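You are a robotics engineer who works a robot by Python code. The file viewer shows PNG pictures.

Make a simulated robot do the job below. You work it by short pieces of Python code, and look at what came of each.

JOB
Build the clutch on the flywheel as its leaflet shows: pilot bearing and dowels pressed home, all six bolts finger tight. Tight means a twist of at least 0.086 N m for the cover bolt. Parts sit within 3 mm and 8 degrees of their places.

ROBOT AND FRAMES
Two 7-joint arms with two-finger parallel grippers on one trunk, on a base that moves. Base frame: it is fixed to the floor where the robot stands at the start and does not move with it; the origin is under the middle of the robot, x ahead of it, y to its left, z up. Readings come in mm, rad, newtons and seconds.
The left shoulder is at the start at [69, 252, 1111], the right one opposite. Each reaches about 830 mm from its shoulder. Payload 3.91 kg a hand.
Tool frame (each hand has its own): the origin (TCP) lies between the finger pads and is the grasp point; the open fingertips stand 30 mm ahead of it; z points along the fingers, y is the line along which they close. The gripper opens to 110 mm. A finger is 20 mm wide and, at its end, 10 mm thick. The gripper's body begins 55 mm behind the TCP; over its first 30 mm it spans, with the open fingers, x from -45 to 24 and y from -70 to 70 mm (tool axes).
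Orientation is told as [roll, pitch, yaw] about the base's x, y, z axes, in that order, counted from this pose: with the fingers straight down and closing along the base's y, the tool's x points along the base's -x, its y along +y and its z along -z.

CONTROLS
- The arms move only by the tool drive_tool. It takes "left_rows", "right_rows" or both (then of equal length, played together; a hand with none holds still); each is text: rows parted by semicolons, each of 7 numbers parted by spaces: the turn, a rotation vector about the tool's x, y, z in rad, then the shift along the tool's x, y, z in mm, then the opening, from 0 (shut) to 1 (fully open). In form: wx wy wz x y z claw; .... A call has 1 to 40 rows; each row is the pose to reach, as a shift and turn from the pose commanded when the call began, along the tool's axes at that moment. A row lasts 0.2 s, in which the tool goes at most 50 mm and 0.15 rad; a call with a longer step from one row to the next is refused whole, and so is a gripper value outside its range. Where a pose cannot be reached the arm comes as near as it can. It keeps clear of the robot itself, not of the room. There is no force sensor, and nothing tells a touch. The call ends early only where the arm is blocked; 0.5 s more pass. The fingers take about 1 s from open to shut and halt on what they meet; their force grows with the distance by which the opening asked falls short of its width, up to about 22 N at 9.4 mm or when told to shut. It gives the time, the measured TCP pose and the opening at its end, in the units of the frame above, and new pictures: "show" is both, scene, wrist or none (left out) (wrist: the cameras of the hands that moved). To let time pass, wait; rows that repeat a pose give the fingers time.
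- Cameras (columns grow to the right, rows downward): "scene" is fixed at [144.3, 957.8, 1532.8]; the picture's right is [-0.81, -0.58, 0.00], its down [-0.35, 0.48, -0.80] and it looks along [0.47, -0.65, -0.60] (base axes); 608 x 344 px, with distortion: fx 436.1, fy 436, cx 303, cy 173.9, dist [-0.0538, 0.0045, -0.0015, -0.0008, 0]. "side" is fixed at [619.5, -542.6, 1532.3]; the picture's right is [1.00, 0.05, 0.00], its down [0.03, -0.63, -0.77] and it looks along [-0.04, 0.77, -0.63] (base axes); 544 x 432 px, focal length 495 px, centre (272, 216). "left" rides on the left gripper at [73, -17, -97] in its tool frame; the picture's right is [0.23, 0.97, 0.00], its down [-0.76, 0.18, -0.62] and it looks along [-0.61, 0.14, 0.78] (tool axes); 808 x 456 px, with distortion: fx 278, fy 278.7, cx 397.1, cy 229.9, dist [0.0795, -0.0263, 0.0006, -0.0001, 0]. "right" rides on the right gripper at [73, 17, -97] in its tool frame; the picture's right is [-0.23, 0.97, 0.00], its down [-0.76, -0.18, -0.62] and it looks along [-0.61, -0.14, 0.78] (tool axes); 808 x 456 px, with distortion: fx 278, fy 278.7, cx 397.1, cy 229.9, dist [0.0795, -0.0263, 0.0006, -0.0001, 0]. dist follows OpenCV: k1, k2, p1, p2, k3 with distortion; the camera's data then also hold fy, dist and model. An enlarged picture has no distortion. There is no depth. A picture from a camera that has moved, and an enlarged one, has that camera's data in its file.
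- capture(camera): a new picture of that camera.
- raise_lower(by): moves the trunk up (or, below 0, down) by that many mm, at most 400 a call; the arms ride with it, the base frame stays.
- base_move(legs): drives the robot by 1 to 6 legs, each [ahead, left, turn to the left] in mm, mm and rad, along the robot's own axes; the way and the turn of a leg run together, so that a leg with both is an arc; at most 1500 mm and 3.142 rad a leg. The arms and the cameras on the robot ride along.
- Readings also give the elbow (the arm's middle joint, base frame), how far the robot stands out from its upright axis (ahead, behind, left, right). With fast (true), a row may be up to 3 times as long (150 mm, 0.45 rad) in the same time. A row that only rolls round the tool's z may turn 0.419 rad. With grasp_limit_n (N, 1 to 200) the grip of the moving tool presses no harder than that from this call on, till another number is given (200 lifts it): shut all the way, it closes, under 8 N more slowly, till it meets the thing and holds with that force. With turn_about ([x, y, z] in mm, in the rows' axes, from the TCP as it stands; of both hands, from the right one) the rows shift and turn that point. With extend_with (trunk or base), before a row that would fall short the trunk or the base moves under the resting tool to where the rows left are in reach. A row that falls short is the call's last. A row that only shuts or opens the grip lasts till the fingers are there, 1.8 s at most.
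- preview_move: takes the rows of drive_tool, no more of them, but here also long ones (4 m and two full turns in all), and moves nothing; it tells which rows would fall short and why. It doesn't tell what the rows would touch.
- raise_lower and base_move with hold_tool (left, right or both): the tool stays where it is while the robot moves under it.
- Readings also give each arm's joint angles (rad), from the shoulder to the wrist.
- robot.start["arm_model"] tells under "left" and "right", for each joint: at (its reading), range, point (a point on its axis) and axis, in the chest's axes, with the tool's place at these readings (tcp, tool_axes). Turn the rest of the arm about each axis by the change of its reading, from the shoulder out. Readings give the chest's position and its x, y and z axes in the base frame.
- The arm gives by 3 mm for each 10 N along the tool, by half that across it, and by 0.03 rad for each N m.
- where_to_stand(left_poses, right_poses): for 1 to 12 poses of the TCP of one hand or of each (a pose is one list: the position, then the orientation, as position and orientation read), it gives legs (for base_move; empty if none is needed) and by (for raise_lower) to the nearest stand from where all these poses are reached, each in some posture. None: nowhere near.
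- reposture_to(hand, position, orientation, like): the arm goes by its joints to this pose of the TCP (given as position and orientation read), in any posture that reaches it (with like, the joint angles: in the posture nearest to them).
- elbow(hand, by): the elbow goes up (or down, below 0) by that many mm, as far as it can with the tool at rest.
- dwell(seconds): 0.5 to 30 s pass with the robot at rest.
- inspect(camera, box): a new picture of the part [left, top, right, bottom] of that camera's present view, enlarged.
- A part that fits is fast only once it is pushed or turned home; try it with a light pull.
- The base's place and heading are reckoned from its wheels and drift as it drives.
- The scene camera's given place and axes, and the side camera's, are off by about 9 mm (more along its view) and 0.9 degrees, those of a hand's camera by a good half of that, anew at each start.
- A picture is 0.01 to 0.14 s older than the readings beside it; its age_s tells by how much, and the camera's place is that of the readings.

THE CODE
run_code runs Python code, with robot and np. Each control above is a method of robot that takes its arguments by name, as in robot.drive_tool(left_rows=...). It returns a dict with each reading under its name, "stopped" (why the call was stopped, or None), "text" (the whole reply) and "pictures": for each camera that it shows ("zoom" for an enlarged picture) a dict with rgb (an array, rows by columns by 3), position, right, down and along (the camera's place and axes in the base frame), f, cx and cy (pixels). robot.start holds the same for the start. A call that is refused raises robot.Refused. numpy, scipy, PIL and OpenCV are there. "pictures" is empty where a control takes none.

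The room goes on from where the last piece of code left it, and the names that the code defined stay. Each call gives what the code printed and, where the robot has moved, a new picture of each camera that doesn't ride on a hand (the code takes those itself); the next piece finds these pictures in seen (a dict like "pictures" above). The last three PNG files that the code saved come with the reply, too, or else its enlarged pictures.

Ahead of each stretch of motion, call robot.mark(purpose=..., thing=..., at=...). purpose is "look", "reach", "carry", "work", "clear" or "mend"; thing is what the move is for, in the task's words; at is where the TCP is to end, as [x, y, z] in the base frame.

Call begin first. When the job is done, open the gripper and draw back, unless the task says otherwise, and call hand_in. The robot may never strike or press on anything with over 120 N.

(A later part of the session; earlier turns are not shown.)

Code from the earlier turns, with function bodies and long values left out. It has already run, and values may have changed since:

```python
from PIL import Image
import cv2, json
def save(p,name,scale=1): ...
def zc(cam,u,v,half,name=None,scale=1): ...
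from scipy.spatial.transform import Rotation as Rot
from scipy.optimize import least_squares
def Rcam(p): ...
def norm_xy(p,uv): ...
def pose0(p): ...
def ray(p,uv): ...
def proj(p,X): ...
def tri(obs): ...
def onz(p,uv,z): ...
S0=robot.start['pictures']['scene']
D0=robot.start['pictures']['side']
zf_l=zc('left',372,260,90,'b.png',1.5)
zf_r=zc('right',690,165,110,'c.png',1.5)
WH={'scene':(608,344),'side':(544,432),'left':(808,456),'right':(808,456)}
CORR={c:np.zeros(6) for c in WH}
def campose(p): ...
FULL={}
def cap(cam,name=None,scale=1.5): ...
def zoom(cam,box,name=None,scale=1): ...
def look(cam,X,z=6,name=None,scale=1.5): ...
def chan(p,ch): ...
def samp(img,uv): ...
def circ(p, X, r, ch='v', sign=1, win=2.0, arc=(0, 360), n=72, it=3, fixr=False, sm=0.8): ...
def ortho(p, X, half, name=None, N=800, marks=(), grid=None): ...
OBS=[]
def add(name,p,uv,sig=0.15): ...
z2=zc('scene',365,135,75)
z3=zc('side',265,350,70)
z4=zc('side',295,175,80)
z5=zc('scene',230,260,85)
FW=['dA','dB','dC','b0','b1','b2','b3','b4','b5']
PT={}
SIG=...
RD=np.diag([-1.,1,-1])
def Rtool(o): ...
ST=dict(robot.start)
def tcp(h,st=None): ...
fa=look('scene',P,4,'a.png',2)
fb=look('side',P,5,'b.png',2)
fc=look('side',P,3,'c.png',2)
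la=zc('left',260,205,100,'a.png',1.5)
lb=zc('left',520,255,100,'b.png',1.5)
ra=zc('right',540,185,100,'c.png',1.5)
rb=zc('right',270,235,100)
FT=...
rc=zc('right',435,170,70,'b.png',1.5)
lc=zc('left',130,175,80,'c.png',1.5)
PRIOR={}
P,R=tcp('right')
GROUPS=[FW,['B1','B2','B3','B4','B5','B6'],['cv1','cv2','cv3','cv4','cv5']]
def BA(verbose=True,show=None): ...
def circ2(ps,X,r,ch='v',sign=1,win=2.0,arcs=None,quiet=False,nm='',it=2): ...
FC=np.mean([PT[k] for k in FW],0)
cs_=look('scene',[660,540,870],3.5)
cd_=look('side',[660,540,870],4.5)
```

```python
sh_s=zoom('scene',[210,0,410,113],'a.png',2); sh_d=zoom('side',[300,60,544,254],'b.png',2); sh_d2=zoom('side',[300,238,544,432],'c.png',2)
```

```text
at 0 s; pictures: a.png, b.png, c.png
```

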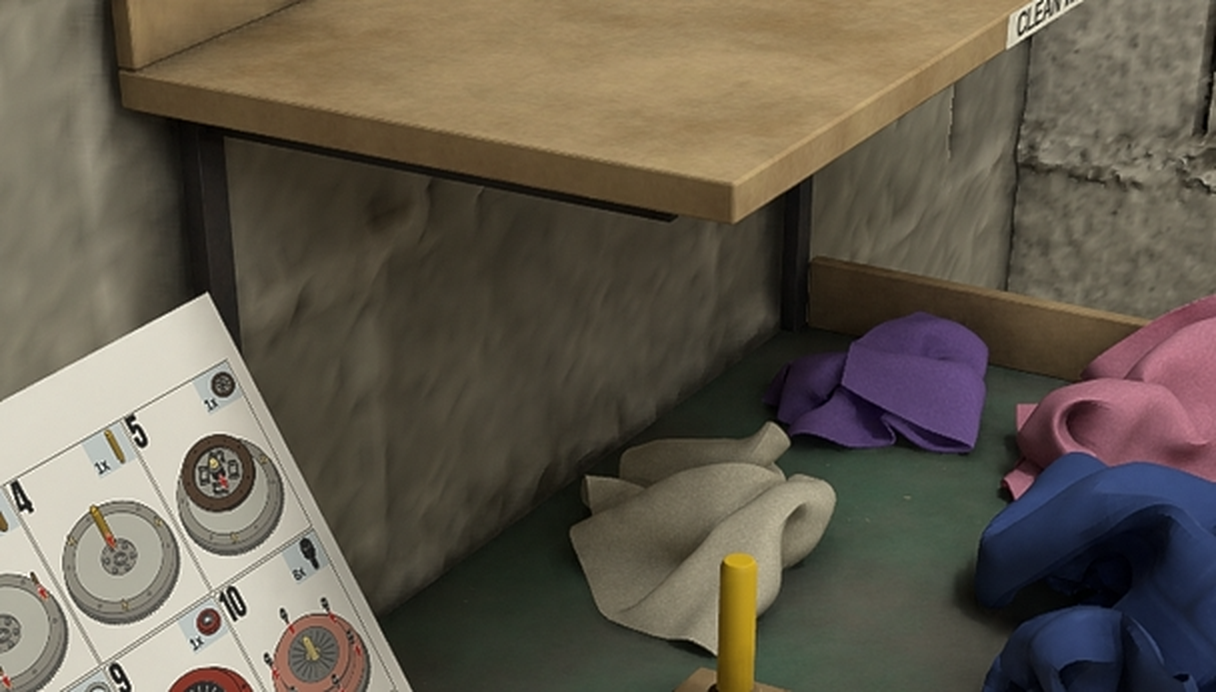

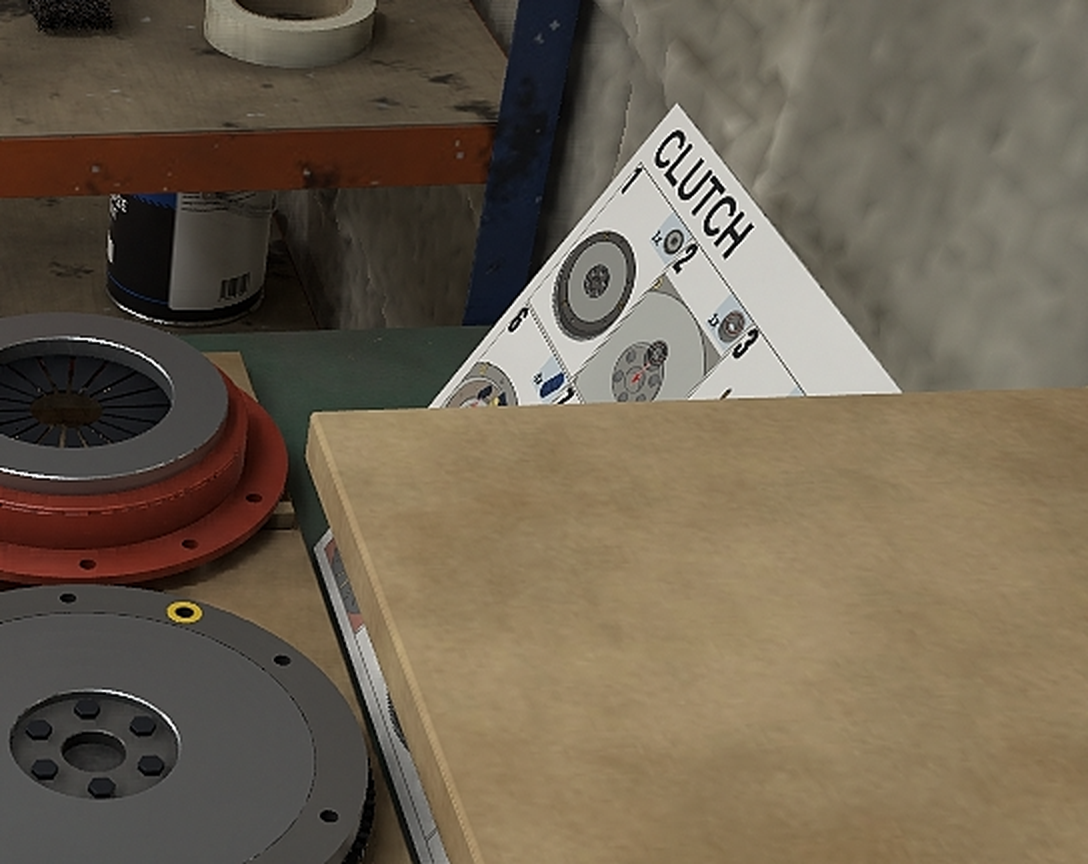

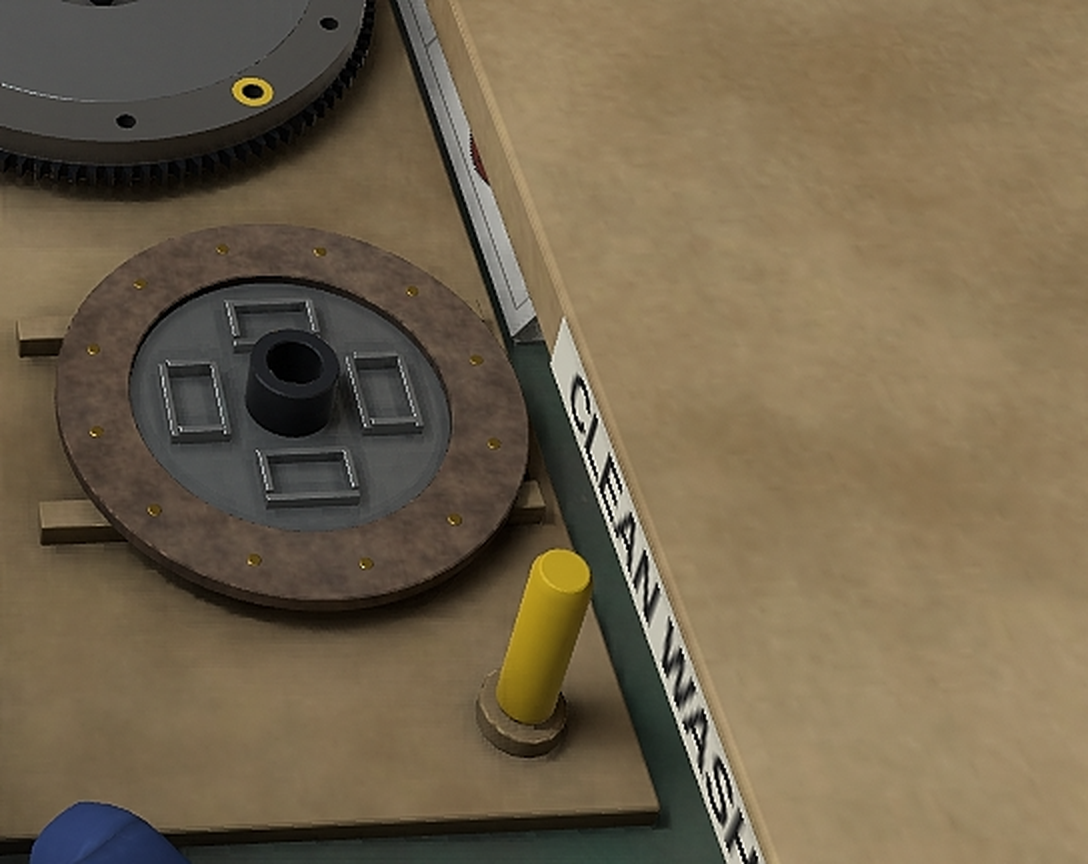

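```python
h=lambda u,v:(u/2,v/2)
print('shelf top corner',tri([(sh_s,h(735,185)),(sh_d,h(316,413))]))
print('shelf bottom corner',tri([(sh_s,h(733,222)),(sh_d,h(305,458))]))
print('label',tri([(sh_s,h(1008,14)),(sh_d2,h(565,319))]))
print('leaf TL',tri([(FULL['scene'],(127.5,108.5)),(sh_d,h(677,103))]))
print('board corner',tri([(z2,h(290,142)),(sh_d2,h(660,808))]))
Xs=tri([(sh_s,h(735,185)),(sh_d,h(316,413))])[0]
print('shelf edge',onz(sh_d2,h(775,860),Xs[2]),onz(sh_d,h(1080,387),Xs[2]),onz(sh_s,h(122,72),Xs[2]))
Zb=tri([(z2,h(290,142)),(sh_d2,h(660,808))])[0][2]
print('leaf bottom',onz(z5,h(378,48),Zb-6),onz(sh_d2,h(515,335),Zb-6))
print('board corners',onz(z4,h(80,218),Zb),onz(z4,h(942,191),Zb),onz(rc,(95/1.5,120/1.5),Zb))
print('bench',onz(z4,h(76,191),Zb-8))
# rack post: intersect edge planes
def plane(p,a,b):
    c,d=ray(p,[a,b]); n=np.cross(d[0],d[1]); return c,n/np.linalg.norm(n)
for (a,b),(c,d) in [(((95,0),(190,340)),((276,0),(278,135)))]:
    c1,n1=plane(FULL['scene'],a,b);c2,n2=plane(FULL['side'],c,d)
    for z in (900,1200): print('post',np.linalg.solve(np.array([n1,n2,[0,0,1]]),[n1@c1,n2@c2,z]))
print(ST['left_elbow'],ST['right_elbow'])
```

```text
shelf top corner (array([ 717.6 ,   46.09, 1177.64]), array([0.34, 0.34]))
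shelf bottom corner (array([ 716.83,   46.3 , 1162.02]), array([0.78, 0.78]))
label (array([ 742.07, -231.42, 1178.46]), array([1.4, 1.4]))
leaf TL (array([ 947.97,  493.41, 1085.35]), array([0.3, 0.3]))
board corner (array([ 849.92, -143.48,  833.54]), array([0.53, 0.53]))
shelf edge [ 753.51 -348.59 1177.64] [ 955.46   69.03 1177.64] [1030.32   74.86 1177.64]
leaf bottom [804.36 475.83 827.54] [839.32  65.55 827.54]
board corners [418.13 654.68 833.54] [774.81 687.06 833.54] [ 496.76 -176.27  833.54]
bench [411.35 690.73 825.54]
post [559.61 715.35 900.  ]
post [ 557.46  715.89 1200.  ]
[174.6, 474.4, 1334.7] [359.1, -394.7, 1191.2]
at 0 s; pictures: none, as the robot has not moved
```

```python
def Z2(X,z=6): return [look('scene',X,z),look('side',X,z)]
ps=Z2(PT['pil'])
circ2(ps,PT['pil'],11.7,'r',-1,1.5,nm='pilot red outer')
circ2(ps,PT['pil'],10.2,'r',1,1.5,nm='pilot red inner')
ortho(ps[1],PT['pil'],25,'a.png',grid=5,marks=[(*PT['pil'][:2],15),(*PT['pil'][:2],7.5)])
ps=Z2(FC)
ortho(ps[1],[FC[0],FC[1],FC[2]-6],50,'b.png',grid=10,marks=[(*FC[:2],15)])
ortho(ps[0],[FC[0],FC[1],FC[2]-6],50,'c.png',grid=10,marks=[(*FC[:2],15)])
```

```text
pilot red outer [527.71 119.71 843.42] r [12.05 11.82] e [0.2 0.2] mad [0.11 0.05]
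pilot red inner [527.72 119.7  843.42] r [10.   10.24] e [0.19 0.19] mad [0.08 0.02]
at 0 s; pictures: a.png, b.png, c.png
```

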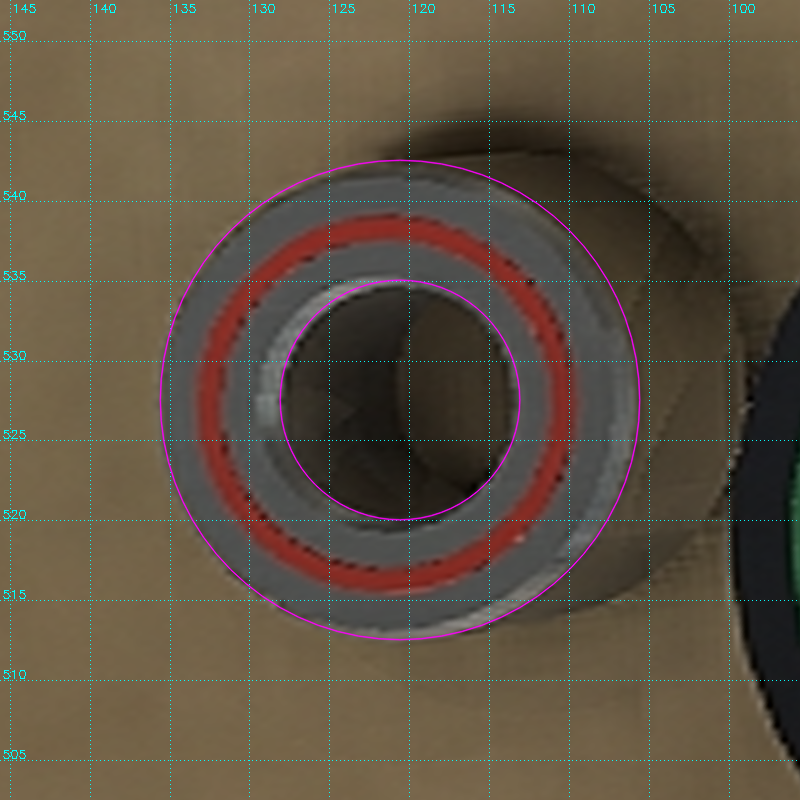

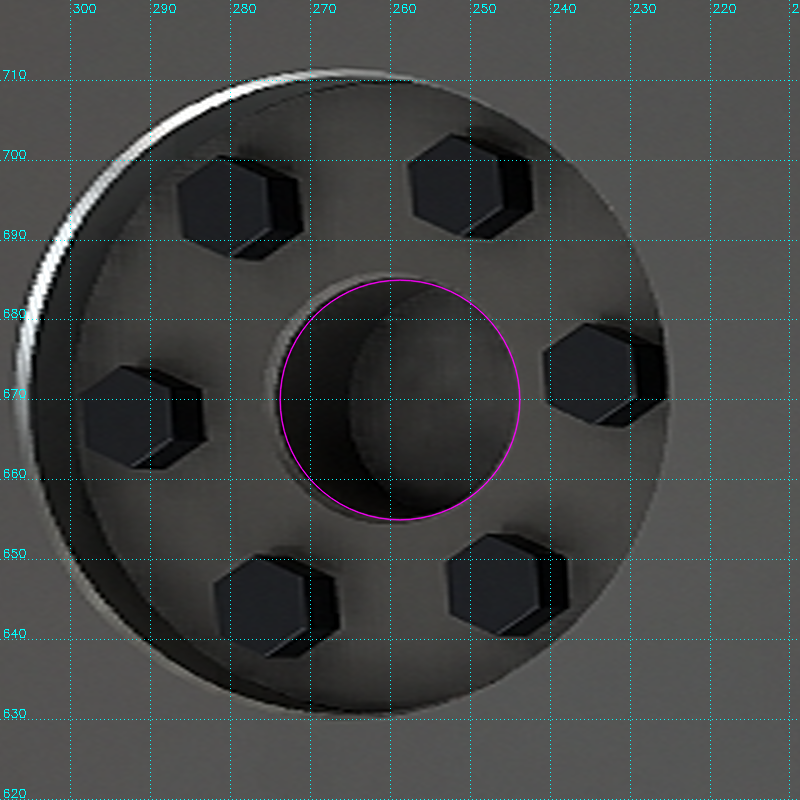

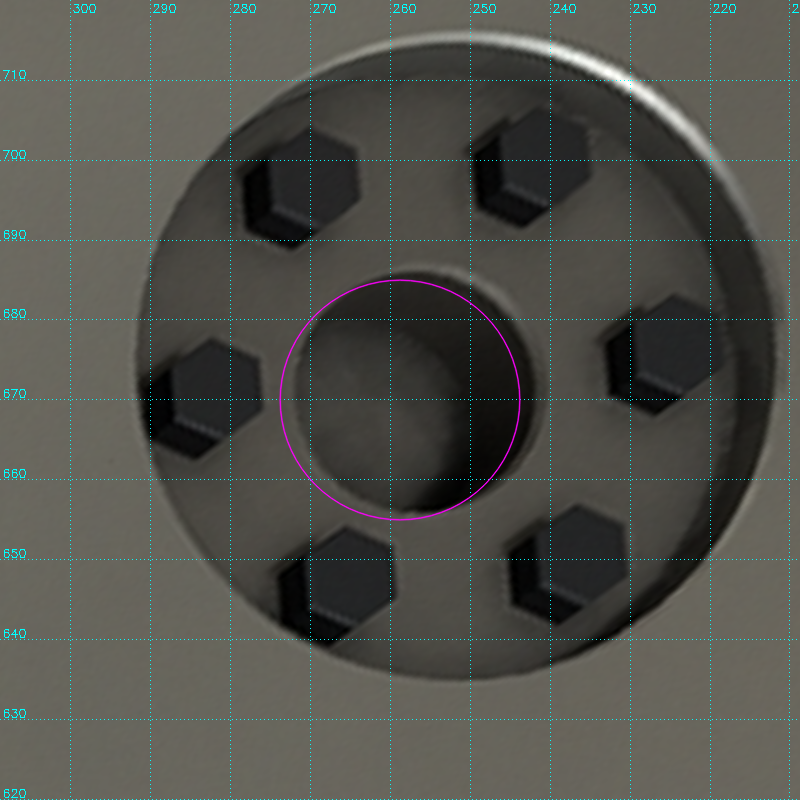

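```python
def ps_(X,yaw=0,pitch=0): return [float(X[0]),float(X[1]),float(X[2]),0,pitch,yaw]
zt=900
for nm,lp,rp in [('R all bolts',None,[ps_([*PT[k][:2],zt+10]) for k in ['b0','b1','b2','b3','b4','b5']]+[ps_([520,-133,890])]),
                 ('L all bolts',[ps_([*PT[k][:2],zt+10]) for k in ['b0','b1','b2','b3','b4','b5']]+[ps_([660,600,910])],None),
                 ('both',[ps_([*PT[k][:2],zt+10]) for k in ['b0','b1','b2']]+[ps_([660,640,910])],[ps_([*PT[k][:2],zt+10]) for k in ['b0','b1','b2','b3','b4','b5']]+[ps_([520,-133,890]),ps_([660,440,900])])]:
    kw={}
    if lp: kw['left_poses']=lp
    if rp: kw['right_poses']=rp
    r=robot.where_to_stand(**kw); print(nm,r['text'])
zoom('scene',[330,180,608,344],'a.png',2); zoom('side',[0,240,240,432],'b.png',2); zoom('left',[60,0,620,316],'c.png',1.5)
```

```text
R all bolts legs: [[150.0, 225.0, 0.0], [0.0, 0.0, 0.524]]
by: 0.0
L all bolts legs: [[150.0, 75.0, 0.0], [0.0, 0.0, -0.262]]
by: 0.0
both legs: None
by: None
at 0 s; pictures: scene, side, a.png, b.png, c.png
```

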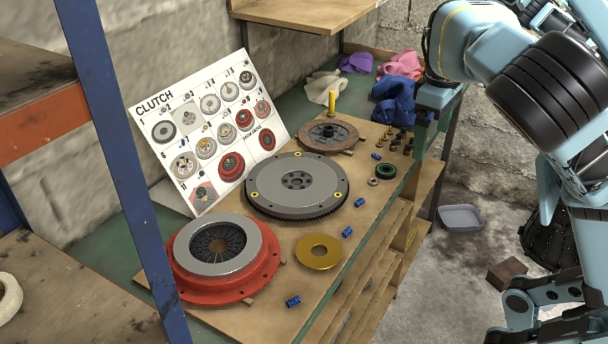

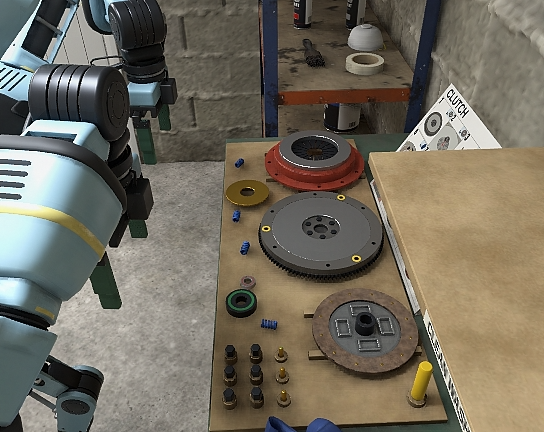

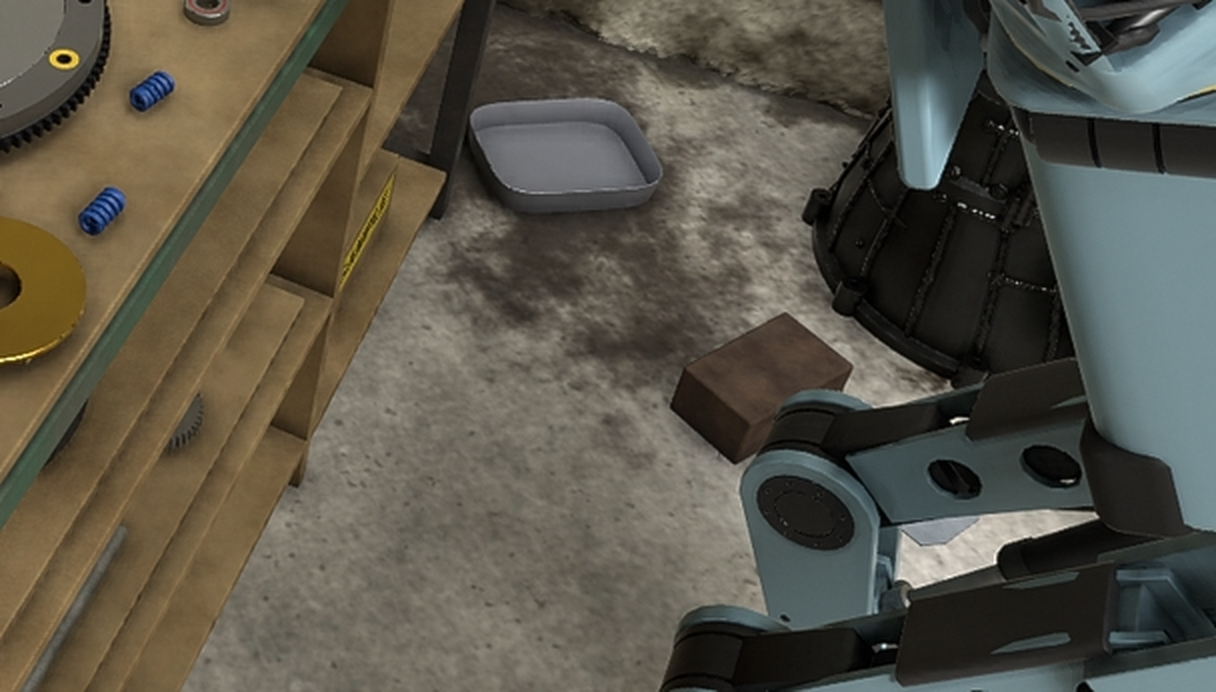

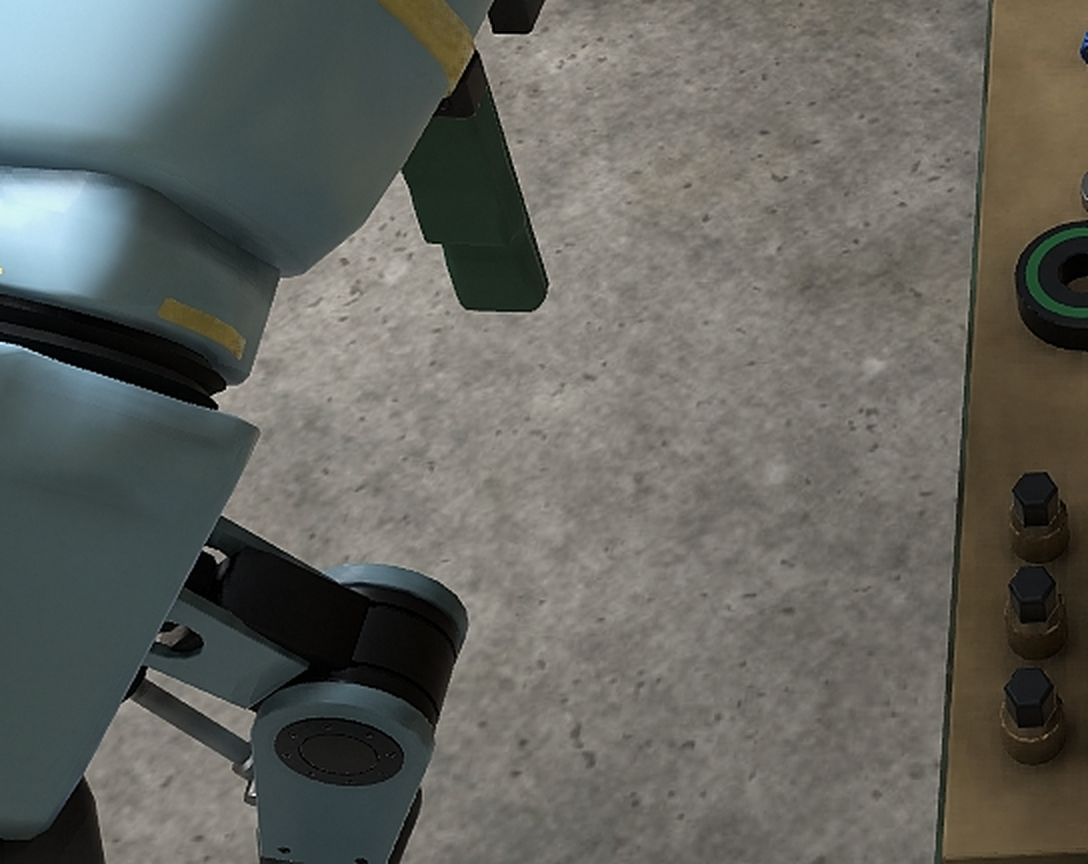

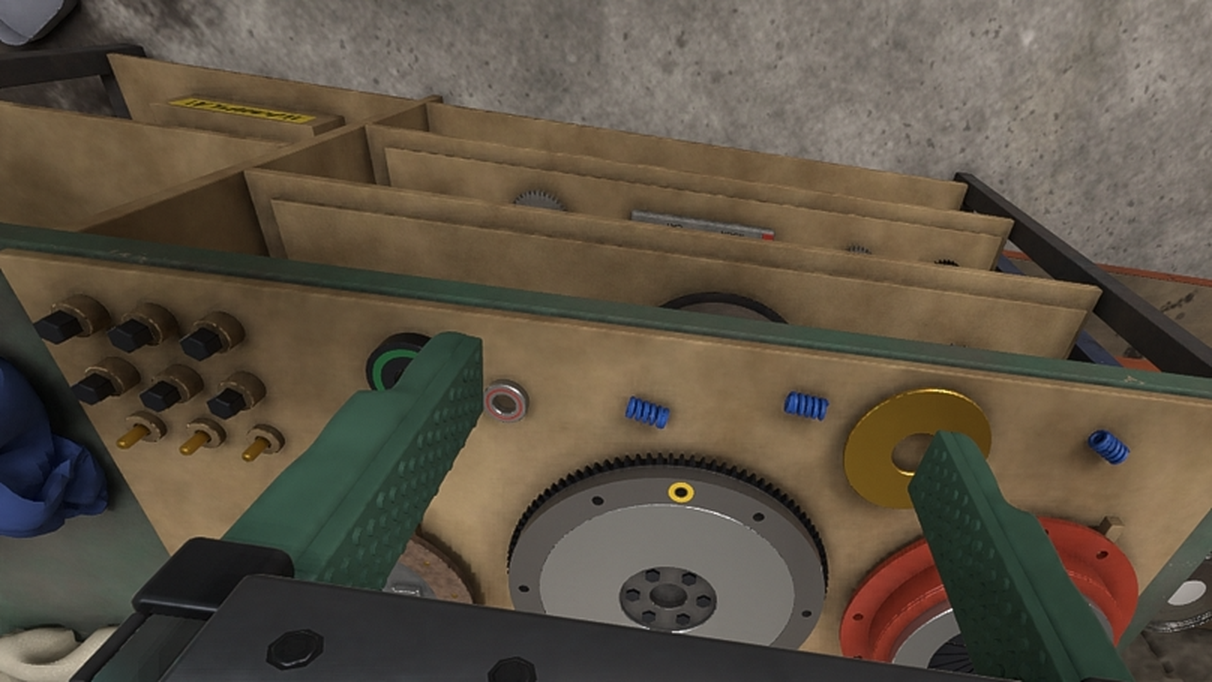

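```python
ka=zoom('scene',[330,180,608,344]); kb=zoom('side',[0,240,240,432])
print('knee',tri([(ka,h(803,510)),(kb,h(338,752))]), tri([(ka,h(745,480)),(kb,h(466,625))]))
AM=robot.start['arm_model']
def fk(hand,q,full=False):
    m=AM[hand]; R=np.eye(3); t=np.zeros(3); pts=[];axs=[]
    for i in range(7):
        a=np.array(m['axis'][i]);a=a/np.linalg.norm(a);p=np.array(m['point'][i])
        pts.append(R@p+t);axs.append(R@a)
        Ri=Rot.from_rotvec(a*(q[i]-m['at'][i])).as_matrix()
        t=R@(p-Ri@p)+t; R=R@Ri
    P=R@np.array(m['tcp'])+t; Q=R@np.array(m['tool_axes']).T
    return (P,Q,np.array(pts),np.array(axs)) if full else (P,Q)
def chest(st=None):
    st=st or ST; return np.array(st['chest position']),np.array(st['chest axes']).T
for hand in ('left','right'):
    c,Rc=chest(); P,Q,pts,ax=fk(hand,ST[hand+'_joint angles'],True); print(hand,c+Rc@P,ST[hand+'_position'],(pts@Rc.T+c))
    print('upper',np.linalg.norm(pts[3]-pts[1]),'fore',np.linalg.norm(pts[5]-pts[3]),'hand',np.linalg.norm(P-pts[5]))
print(robot.preview_move(right_rows="0 0 0 -300 300 240 1")['text'])
print(robot.preview_move(left_rows="0 0 0 -300 30 200 1")['text'])
```

```text
knee (array([123.75,  18.83, 534.37]), array([17.23, 17.23])) (array([172.11,  62.11, 578.08]), array([28.03, 28.03]))
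left [ 366.87  232.45 1103.03] [364.1, 232.2, 1104.4] [[  71.4   182.   1109.31]
 [  71.4   252.   1109.31]
 [  96.31  323.26 1174.67]
 [ 179.71  474.6  1333.77]
 [ 253.68  403.21 1334.23]
 [ 366.99  232.59 1293.09]
 [ 366.97  232.55 1238.07]]
upper 334.15800172756923 fore 308.7036773649153 hand 190.06125328461792
right [ 416.39 -124.48 1142.45] [414.1, -124.2, 1143.4] [[  71.4  -182.   1109.31]
 [  71.4  -252.   1109.31]
 [ 155.65 -301.59 1129.51]
 [ 362.58 -393.67 1191.59]
 [ 398.38 -312.51 1243.61]
 [ 416.44 -124.26 1332.51]
 [ 416.37 -124.29 1277.45]]
upper 334.11007302646425 fore 308.7722959765345 hand 190.0518350585279
right hand would fall short: row 1 (row 1: the arm would meet the robot's body; short by 179.0 mm and 0.0 rad; no clear posture reaches the last pose from here; it does with the base 141.0 mm ahead and 141.0 to the left; with extend_with the robot looks for a place from which the rows are in reach)
left hand would fall short: row 1 (row 1: joint 2 at its end (1 is at the shoulder); short by 37.0 mm and 0.0 rad; another posture of the arm reaches the last pose; with extend_with the robot looks for a place from which the rows are in reach)
at 0 s; pictures: scene, side, 058_zoom.png, 059_zoom.png
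```

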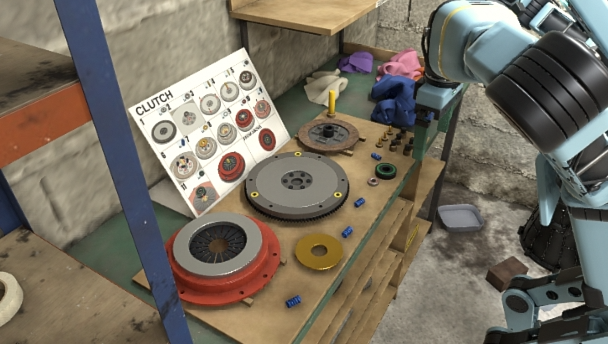

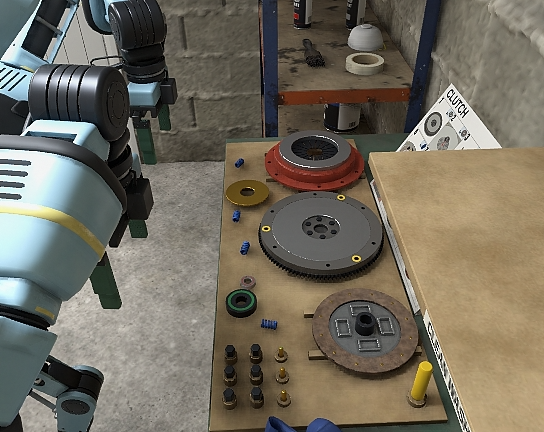

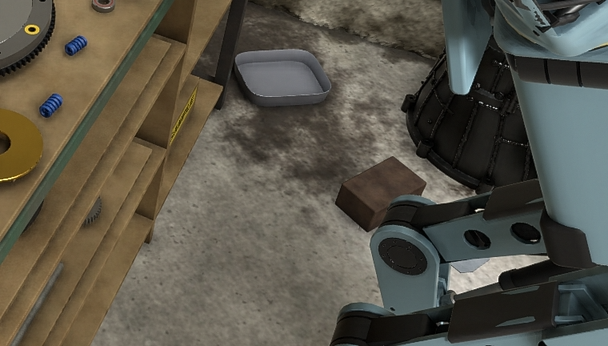

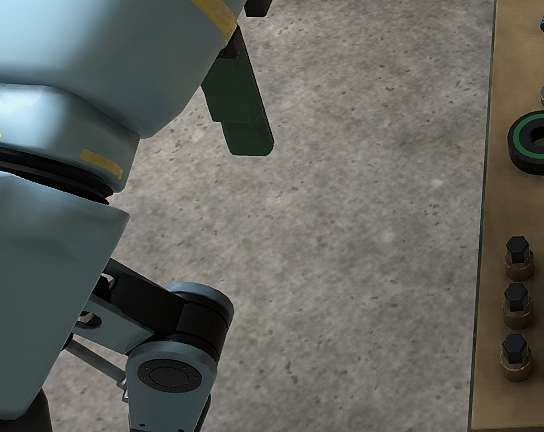

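```python
print('bench leg',onz(ka,h(297,485),0),onz(ka,h(440,218),0))
cv=np.array([PT['cv%d'%i] for i in range(1,6)])
q=least_squares(lambda q:np.hypot(cv[:,0]-q[0],cv[:,1]-q[1])-q[2],[660,540,115]).x; CC=np.array([q[0],q[1],cv[:,2].mean()]); print(CC,q[2],np.degrees(np.arctan2(cv[:,1]-q[1],cv[:,0]-q[0])))
def overlay(p,circles,name,scale=2,pts=()):
    im=cv2.resize(p['rgb'],None,fx=scale,fy=scale,interpolation=cv2.INTER_CUBIC)
    cols=[(0,255,255),(255,0,255),(0,255,0),(255,255,0),(255,255,255),(0,128,255)]
    for i,(x,y,z,r) in enumerate(circles):
        t=np.linspace(0,2*np.pi,int(np.clip(r*4,24,200)),endpoint=False)
        for u in proj(p,np.c_[x+r*np.cos(t),y+r*np.sin(t),np.full(len(t),z)])*scale-.5:
            if np.all(abs(u)<1e4): cv2.circle(im,(int(u[0]*16),int(u[1]*16)),14,cols[i%6],-1,cv2.LINE_AA,4)
    for X in pts:
        u=proj(p,X)[0]*scale-.5; cv2.drawMarker(im,(int(round(u[0])),int(round(u[1]))),(255,0,0),cv2.MARKER_CROSS,9,1)
    if name: Image.fromarray(im).save(name)
    return im
a=look('scene',CC+[-70,30,10],6); b=look('side',CC+[-50,-50,10],6)
cir=[(*CC[:2],CC[2],126),(*CC[:2],CC[2]-4,126),(*CC[:2],CC[2],100),(*CC[:2],879,100),(*CC[:2],891,90),(*CC[:2],879,90)]
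overlay(a,cir,'a.png');overlay(b,cir,'b.png')
b=look('side',PT['B4'],6)
overlay(b,[(*PT['B4'],9.2),(*PT['B4'][:2],847.5,9.2),(*PT['B4'][:2],833.5,11),(*PT['D2'][:2],859.5,3),(*PT['D2'][:2],839.5,4),(*PT['D2'][:2],833.5,11)],'c.png')
```

```text
bench leg [ 522.59 -217.1     0.  ] [ 559.14 -676.49    0.  ]
[660.62 540.64 851.88] 115.16553621576898 [ -84.83  -54.7   155.58 -175.01 -145.01]
at 0 s; pictures: a.png, b.png, c.png
```

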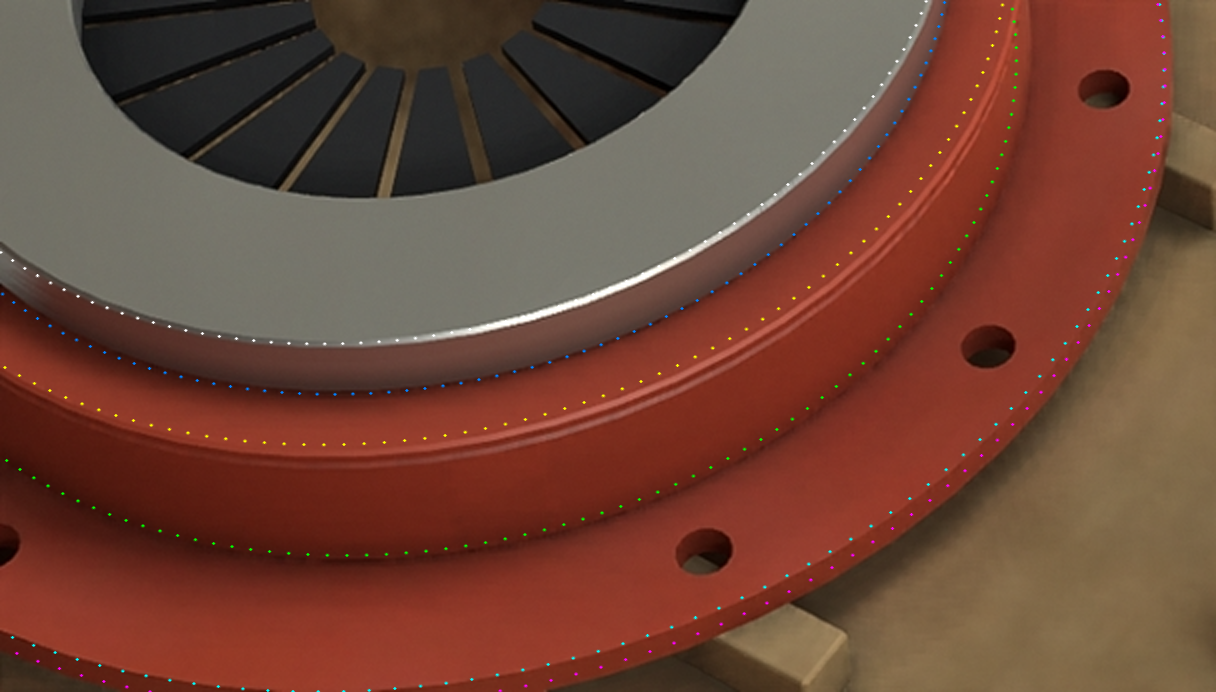

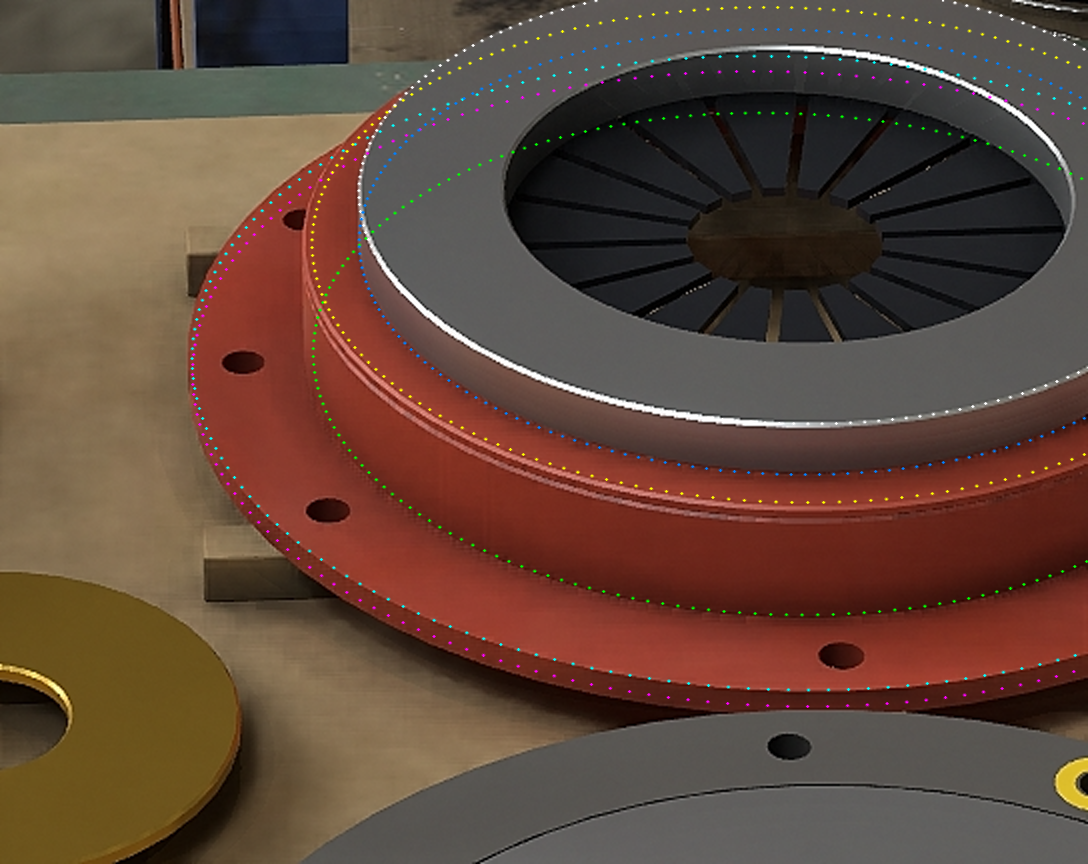

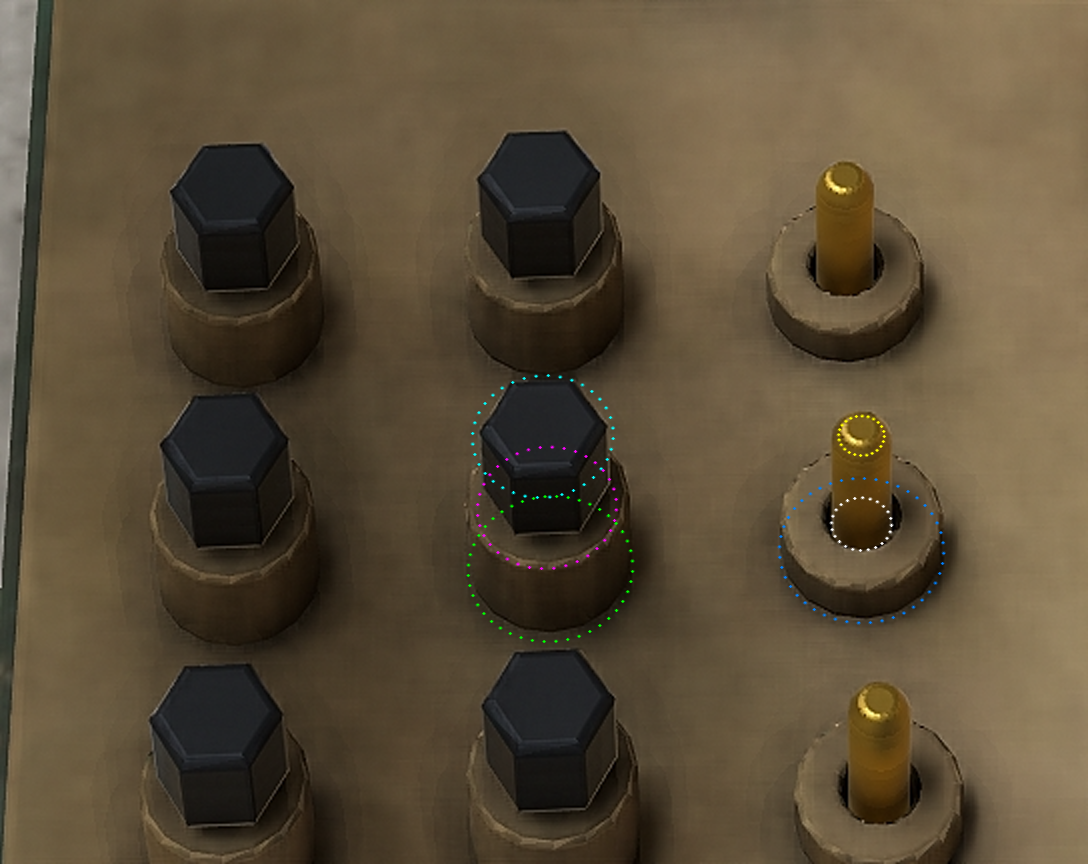

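```python
def Rz(a): return Rot.from_euler('z',a,degrees=True).as_matrix()
def RT(yaw=0,pitch=0,roll=0):
    # yaw about vertical (deg); pitch>0 leans the fingers toward the side opposite the camera
    return Rz(yaw)@Rot.from_euler('y',-pitch,degrees=True).as_matrix()@Rot.from_euler('x',roll,degrees=True).as_matrix()@RD
def ik_step(hand,q,P,Q,n=30,null=None):
    lim=np.array(AM[hand]['range']); q=np.array(q,float)
    for i in range(n):
        p,R,pts,ax=fk(hand,q,True)
        e=np.r_[(P-p)/200,Rot.from_matrix(Q@R.T).as_rotvec()]
        J=np.r_[np.cross(ax,p-pts).T/200,ax.T]
        Ji=J.T@np.linalg.inv(J@J.T+1e-4*np.eye(6))
        dq=Ji@e
        m=np.minimum(q-lim[:,0],lim[:,1]-q); push=np.where(m<0.35,(0.35-m),0)*np.sign(lim.mean(1)-q)
        dq+=(np.eye(7)-Ji@J)@(push*0.5)
        dq*=min(1,0.3/max(abs(dq).max(),1e-9)); q=np.clip(q+dq,lim[:,0],lim[:,1])
    p,R,pts,ax=fk(hand,q,True)
    return q,np.linalg.norm(P-p),pts
C0,RC0=chest(robot.start)
def tour(hand,base,poses,q=None,show=True):
    Rb=Rz(base[2]); c=np.array([base[0],base[1],0])+Rb@(C0+[1.2,0,0]); Rc=Rb@RC0
    q=np.array(robot.start[hand+'_joint angles'] if q is None else q); lim=np.array(AM[hand]['range'])
    for nm,X,R in poses:
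        p0,R0=fk(hand,q); P=Rc.T@(np.array(X)-c); Q=Rc.T@R; rv=Rot.from_matrix(R0.T@Q).as_rotvec()
        for s in np.linspace(0,1,10)[1:]:
            q,e,pts=ik_step(hand,q,p0+(P-p0)*s,R0@Rot.from_rotvec(rv*s).as_matrix(),6 if s<1 else 25)
        m=np.minimum(q-lim[:,0],lim[:,1]-q)
        if show: print('%-8s'%nm,q,'err %.0f marg %.2f j%d'%(e,m.min(),m.argmin()+1),'elbow',(c+Rc@pts[3]).round(0),'wrist',(c+Rc@pts[5]).round(0))
    return q
Rp=[('pilot',[528,120,868],RT(60)),('pocket',[670,259,897],RT(35)),('D1',[598,-45,880],RT(50)),('dA',[718,364,910],RT(50)),('D2',[601,-85,880],RT(50)),('dB',[736,164,910],RT(50)),('dC',[555,248,910],RT(50)),
    ('tool',[795,-113,925],RT(0,45)),('toolin',[655,259,945],RT(0,45)),('disc',[728,9,888],RT(5,30)),('discup',[658,259,990],RT(5,30)),('spr',[575,25,870],RT(90)),('sprin',[670,225,910],RT(95)),
    ('B1',[515,-53,885],RT(5)),('b2',[764,326,912],RT(35)),('b1',[659,374,912],RT(95)),('b0',[565,307,912],RT(-25)),('b5',[576,192,912],RT(35)),('b4',[680,144,912],RT(95)),('b3',[775,211,912],RT(-25))]
for base in [(185,300,5),(170,240,15)]:
    print(base); tour('right',base,Rp)
```

```text
(185, 300, 5)
pilot    [ 2.05  0.98 -1.75  2.49 -1.75  1.46 -2.58] err 0 marg 0.02 j4 elbow [ 510. -186. 1097.] wrist [ 528.  120. 1058.]
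pocket   [ 2.08  0.47 -1.65  1.82 -1.58  1.5  -2.32] err 0 marg 0.51 j6 elbow [ 599.  -41. 1109.] wrist [ 670.  259. 1087.]
D1       [ 2.14  1.43 -1.78  2.23 -1.65  1.45 -3.  ] err 0 marg 0.00 j7 elbow [ 382. -263. 1108.] wrist [ 598.  -45. 1070.]
dA       [ 2.12  0.12 -1.67  1.36 -1.51  1.49 -2.7 ] err 0 marg 0.31 j7 elbow [ 613.   75. 1122.] wrist [ 718.  364. 1100.]
D2       [ 2.2   1.51 -1.83  2.17 -1.64  1.45 -3.  ] err 0 marg 0.00 j7 elbow [ 356. -270. 1108.] wrist [ 601.  -85. 1070.]
dB       [ 2.14  0.65 -1.69  1.69 -1.53  1.49 -2.89] err 0 marg 0.11 j7 elbow [ 575.  -99. 1125.] wrist [ 736.  164. 1100.]
dC       [ 2.15  0.52 -1.67  2.23 -1.56  1.48 -2.22] err 0 marg 0.28 j4 elbow [ 593.  -57. 1128.] wrist [ 555.  248. 1100.]
tool     [ 2.06  1.4  -1.71  1.91 -2.19  0.83 -2.28] err 0 marg 0.61 j4 elbow [ 392. -259. 1104.] wrist [ 661. -113. 1059.]
toolin   [ 2.21  0.44 -1.8   2.3  -2.32  1.67 -1.17] err 0 marg 0.21 j4 elbow [ 600.  -32. 1143.] wrist [ 521.  259. 1079.]
disc     [ 2.26  1.22 -1.97  2.13 -2.11  1.06 -2.06] err 0 marg 0.38 j4 elbow [ 446. -234. 1123.] wrist [ 633.    1. 1053.]
discup   [ 2.38  0.51 -1.73  2.19 -1.88  1.47 -1.43] err 0 marg 0.33 j4 elbow [ 582.  -54. 1197.] wrist [ 563.  251. 1155.]
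spr      [ 2.52  1.22 -2.26  2.36 -1.65  1.28 -3.  ] err 0 marg 0.00 j7 elbow [ 438. -236. 1151.] wrist [ 575.   25. 1060.]
sprin    [ 2.12  0.57 -1.65  1.88 -1.56  1.51 -3.  ] err 0 marg 0.00 j7 elbow [ 588.  -72. 1119.] wrist [ 670.  225. 1100.]
B1       [ 2.09  1.67 -1.73  2.49 -1.69  1.49 -2.31] err 0 marg 0.02 j4 elbow [ 305. -278. 1105.] wrist [ 515.  -53. 1075.]
b2       [ 2.1   0.17 -1.64  1.24 -1.53  1.52 -2.59] err 0 marg 0.41 j7 elbow [ 613.   57. 1116.] wrist [ 764.  326. 1102.]
b1       [ 2.08  0.14 -1.59  1.57 -1.57  1.55 -3.  ] err 0 marg 0.00 j7 elbow [ 613.   69. 1109.] wrist [ 659.  374. 1102.]
b0       [ 2.08  0.34 -1.6   2.06 -1.58  1.55 -0.89] err 0 marg 0.45 j4 elbow [ 609.    2. 1109.] wrist [ 565.  307. 1102.]
b5       [ 2.09  0.72 -1.61  2.26 -1.58  1.54 -2.12] err 0 marg 0.25 j4 elbow [ 566. -116. 1111.] wrist [ 576.  192. 1102.]
b4       [ 2.09  0.79 -1.62  1.95 -1.57  1.54 -3.  ] err 0 marg 0.00 j7 elbow [ 552. -137. 1113.] wrist [ 680.  144. 1102.]
b3       [ 2.09  0.47 -1.61  1.45 -1.56  1.54 -1.64] err 0 marg 0.47 j6 elbow [ 599.  -42. 1112.] wrist [ 775.  211. 1102.]
(170, 240, 15)
pilot    [ 2.05  0.98 -1.77  2.51 -1.76  1.46 -2.37] err 5 marg 0.00 j4 elbow [ 574. -183. 1098.] wrist [ 533.  121. 1057.]
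pocket   [ 2.09  0.54 -1.66  1.83 -1.58  1.49 -2.2 ] err 0 marg 0.52 j6 elbow [ 634.  -47. 1112.] wrist [ 670.  259. 1087.]
D1       [ 2.1   1.56 -1.74  2.36 -1.67  1.47 -2.95] err 0 marg 0.05 j7 elbow [ 423. -297. 1105.] wrist [ 598.  -45. 1070.]
dA       [ 2.11  0.2  -1.65  1.33 -1.52  1.51 -2.62] err 0 marg 0.38 j7 elbow [ 635.   67. 1118.] wrist [ 718.  364. 1100.]
D2       [ 2.1   1.67 -1.73  2.31 -1.67  1.47 -3.  ] err 0 marg 0.00 j7 elbow [ 390. -308. 1105.] wrist [ 601.  -85. 1070.]
dB       [ 2.13  0.76 -1.66  1.75 -1.55  1.51 -2.76] err 0 marg 0.24 j7 elbow [ 612. -118. 1119.] wrist [ 736.  164. 1100.]
dC       [ 2.13  0.55 -1.66  2.21 -1.57  1.5  -2.09] err 0 marg 0.30 j4 elbow [ 633.  -50. 1122.] wrist [ 555.  248. 1100.]
tool     [ 2.09  1.58 -1.74  2.06 -2.3   0.92 -2.12] err 0 marg 0.45 j4 elbow [ 418. -299. 1105.] wrist [ 661. -113. 1059.]
toolin   [ 2.31  0.43 -1.9   2.27 -2.23  1.67 -1.  ] err 0 marg 0.25 j4 elbow [ 632.  -13. 1173.] wrist [ 521.  259. 1079.]
disc     [ 2.41  1.32 -2.14  2.24 -2.17  1.12 -1.88] err 0 marg 0.27 j4 elbow [ 491. -262. 1130.] wrist [ 633.    1. 1053.]
discup   [ 2.49  0.52 -1.85  2.17 -1.83  1.44 -1.29] err 0 marg 0.34 j4 elbow [ 614.  -46. 1223.] wrist [ 563.  251. 1155.]
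spr      [ 2.52  1.3  -2.26  2.45 -1.7   1.32 -3.  ] err 0 marg 0.00 j7 elbow [ 490. -261. 1140.] wrist [ 575.   25. 1060.]
sprin    [ 2.13  0.64 -1.67  1.9  -1.55  1.5  -3.  ] err 0 marg 0.00 j7 elbow [ 625.  -80. 1122.] wrist [ 670.  225. 1100.]
B1       [ 2.1   1.78 -1.76  2.51 -1.72  1.5  -2.12] err 37 marg 0.00 j4 elbow [ 351. -316. 1103.] wrist [ 542.  -75. 1071.]
b2       [ 2.11  0.26 -1.65  1.25 -1.51  1.51 -2.5 ] err 0 marg 0.50 j6 elbow [ 638.   45. 1119.] wrist [ 764.  326. 1102.]
b1       [ 2.08  0.2  -1.59  1.53 -1.57  1.55 -3.  ] err 0 marg 0.00 j7 elbow [ 636.   66. 1109.] wrist [ 659.  374. 1102.]
b0       [ 2.08  0.38 -1.6   2.02 -1.58  1.55 -0.79] err 0 marg 0.46 j6 elbow [ 639.    7. 1109.] wrist [ 565.  307. 1102.]
b5       [ 2.09  0.75 -1.61  2.28 -1.58  1.54 -1.96] err 0 marg 0.24 j4 elbow [ 613. -114. 1111.] wrist [ 576.  192. 1102.]
b4       [ 2.1   0.88 -1.62  2.   -1.57  1.53 -3.  ] err 0 marg 0.00 j7 elbow [ 594. -152. 1113.] wrist [ 680.  144. 1102.]
b3       [ 2.09  0.58 -1.62  1.5  -1.56  1.54 -1.52] err 0 marg 0.47 j6 elbow [ 630.  -62. 1113.] wrist [ 775.  211. 1102.]
at 0 s; pictures: none, as the robot has not moved
```

```python
pa=zoom('scene',[0,0,300,170],'a.png',2); pb=zoom('side',[230,0,450,175],'b.png',2); pc=zoom('left',[560,160,808,456],'c.png',1.5)
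```

```text
at 0 s; pictures: a.png, b.png, c.png
```

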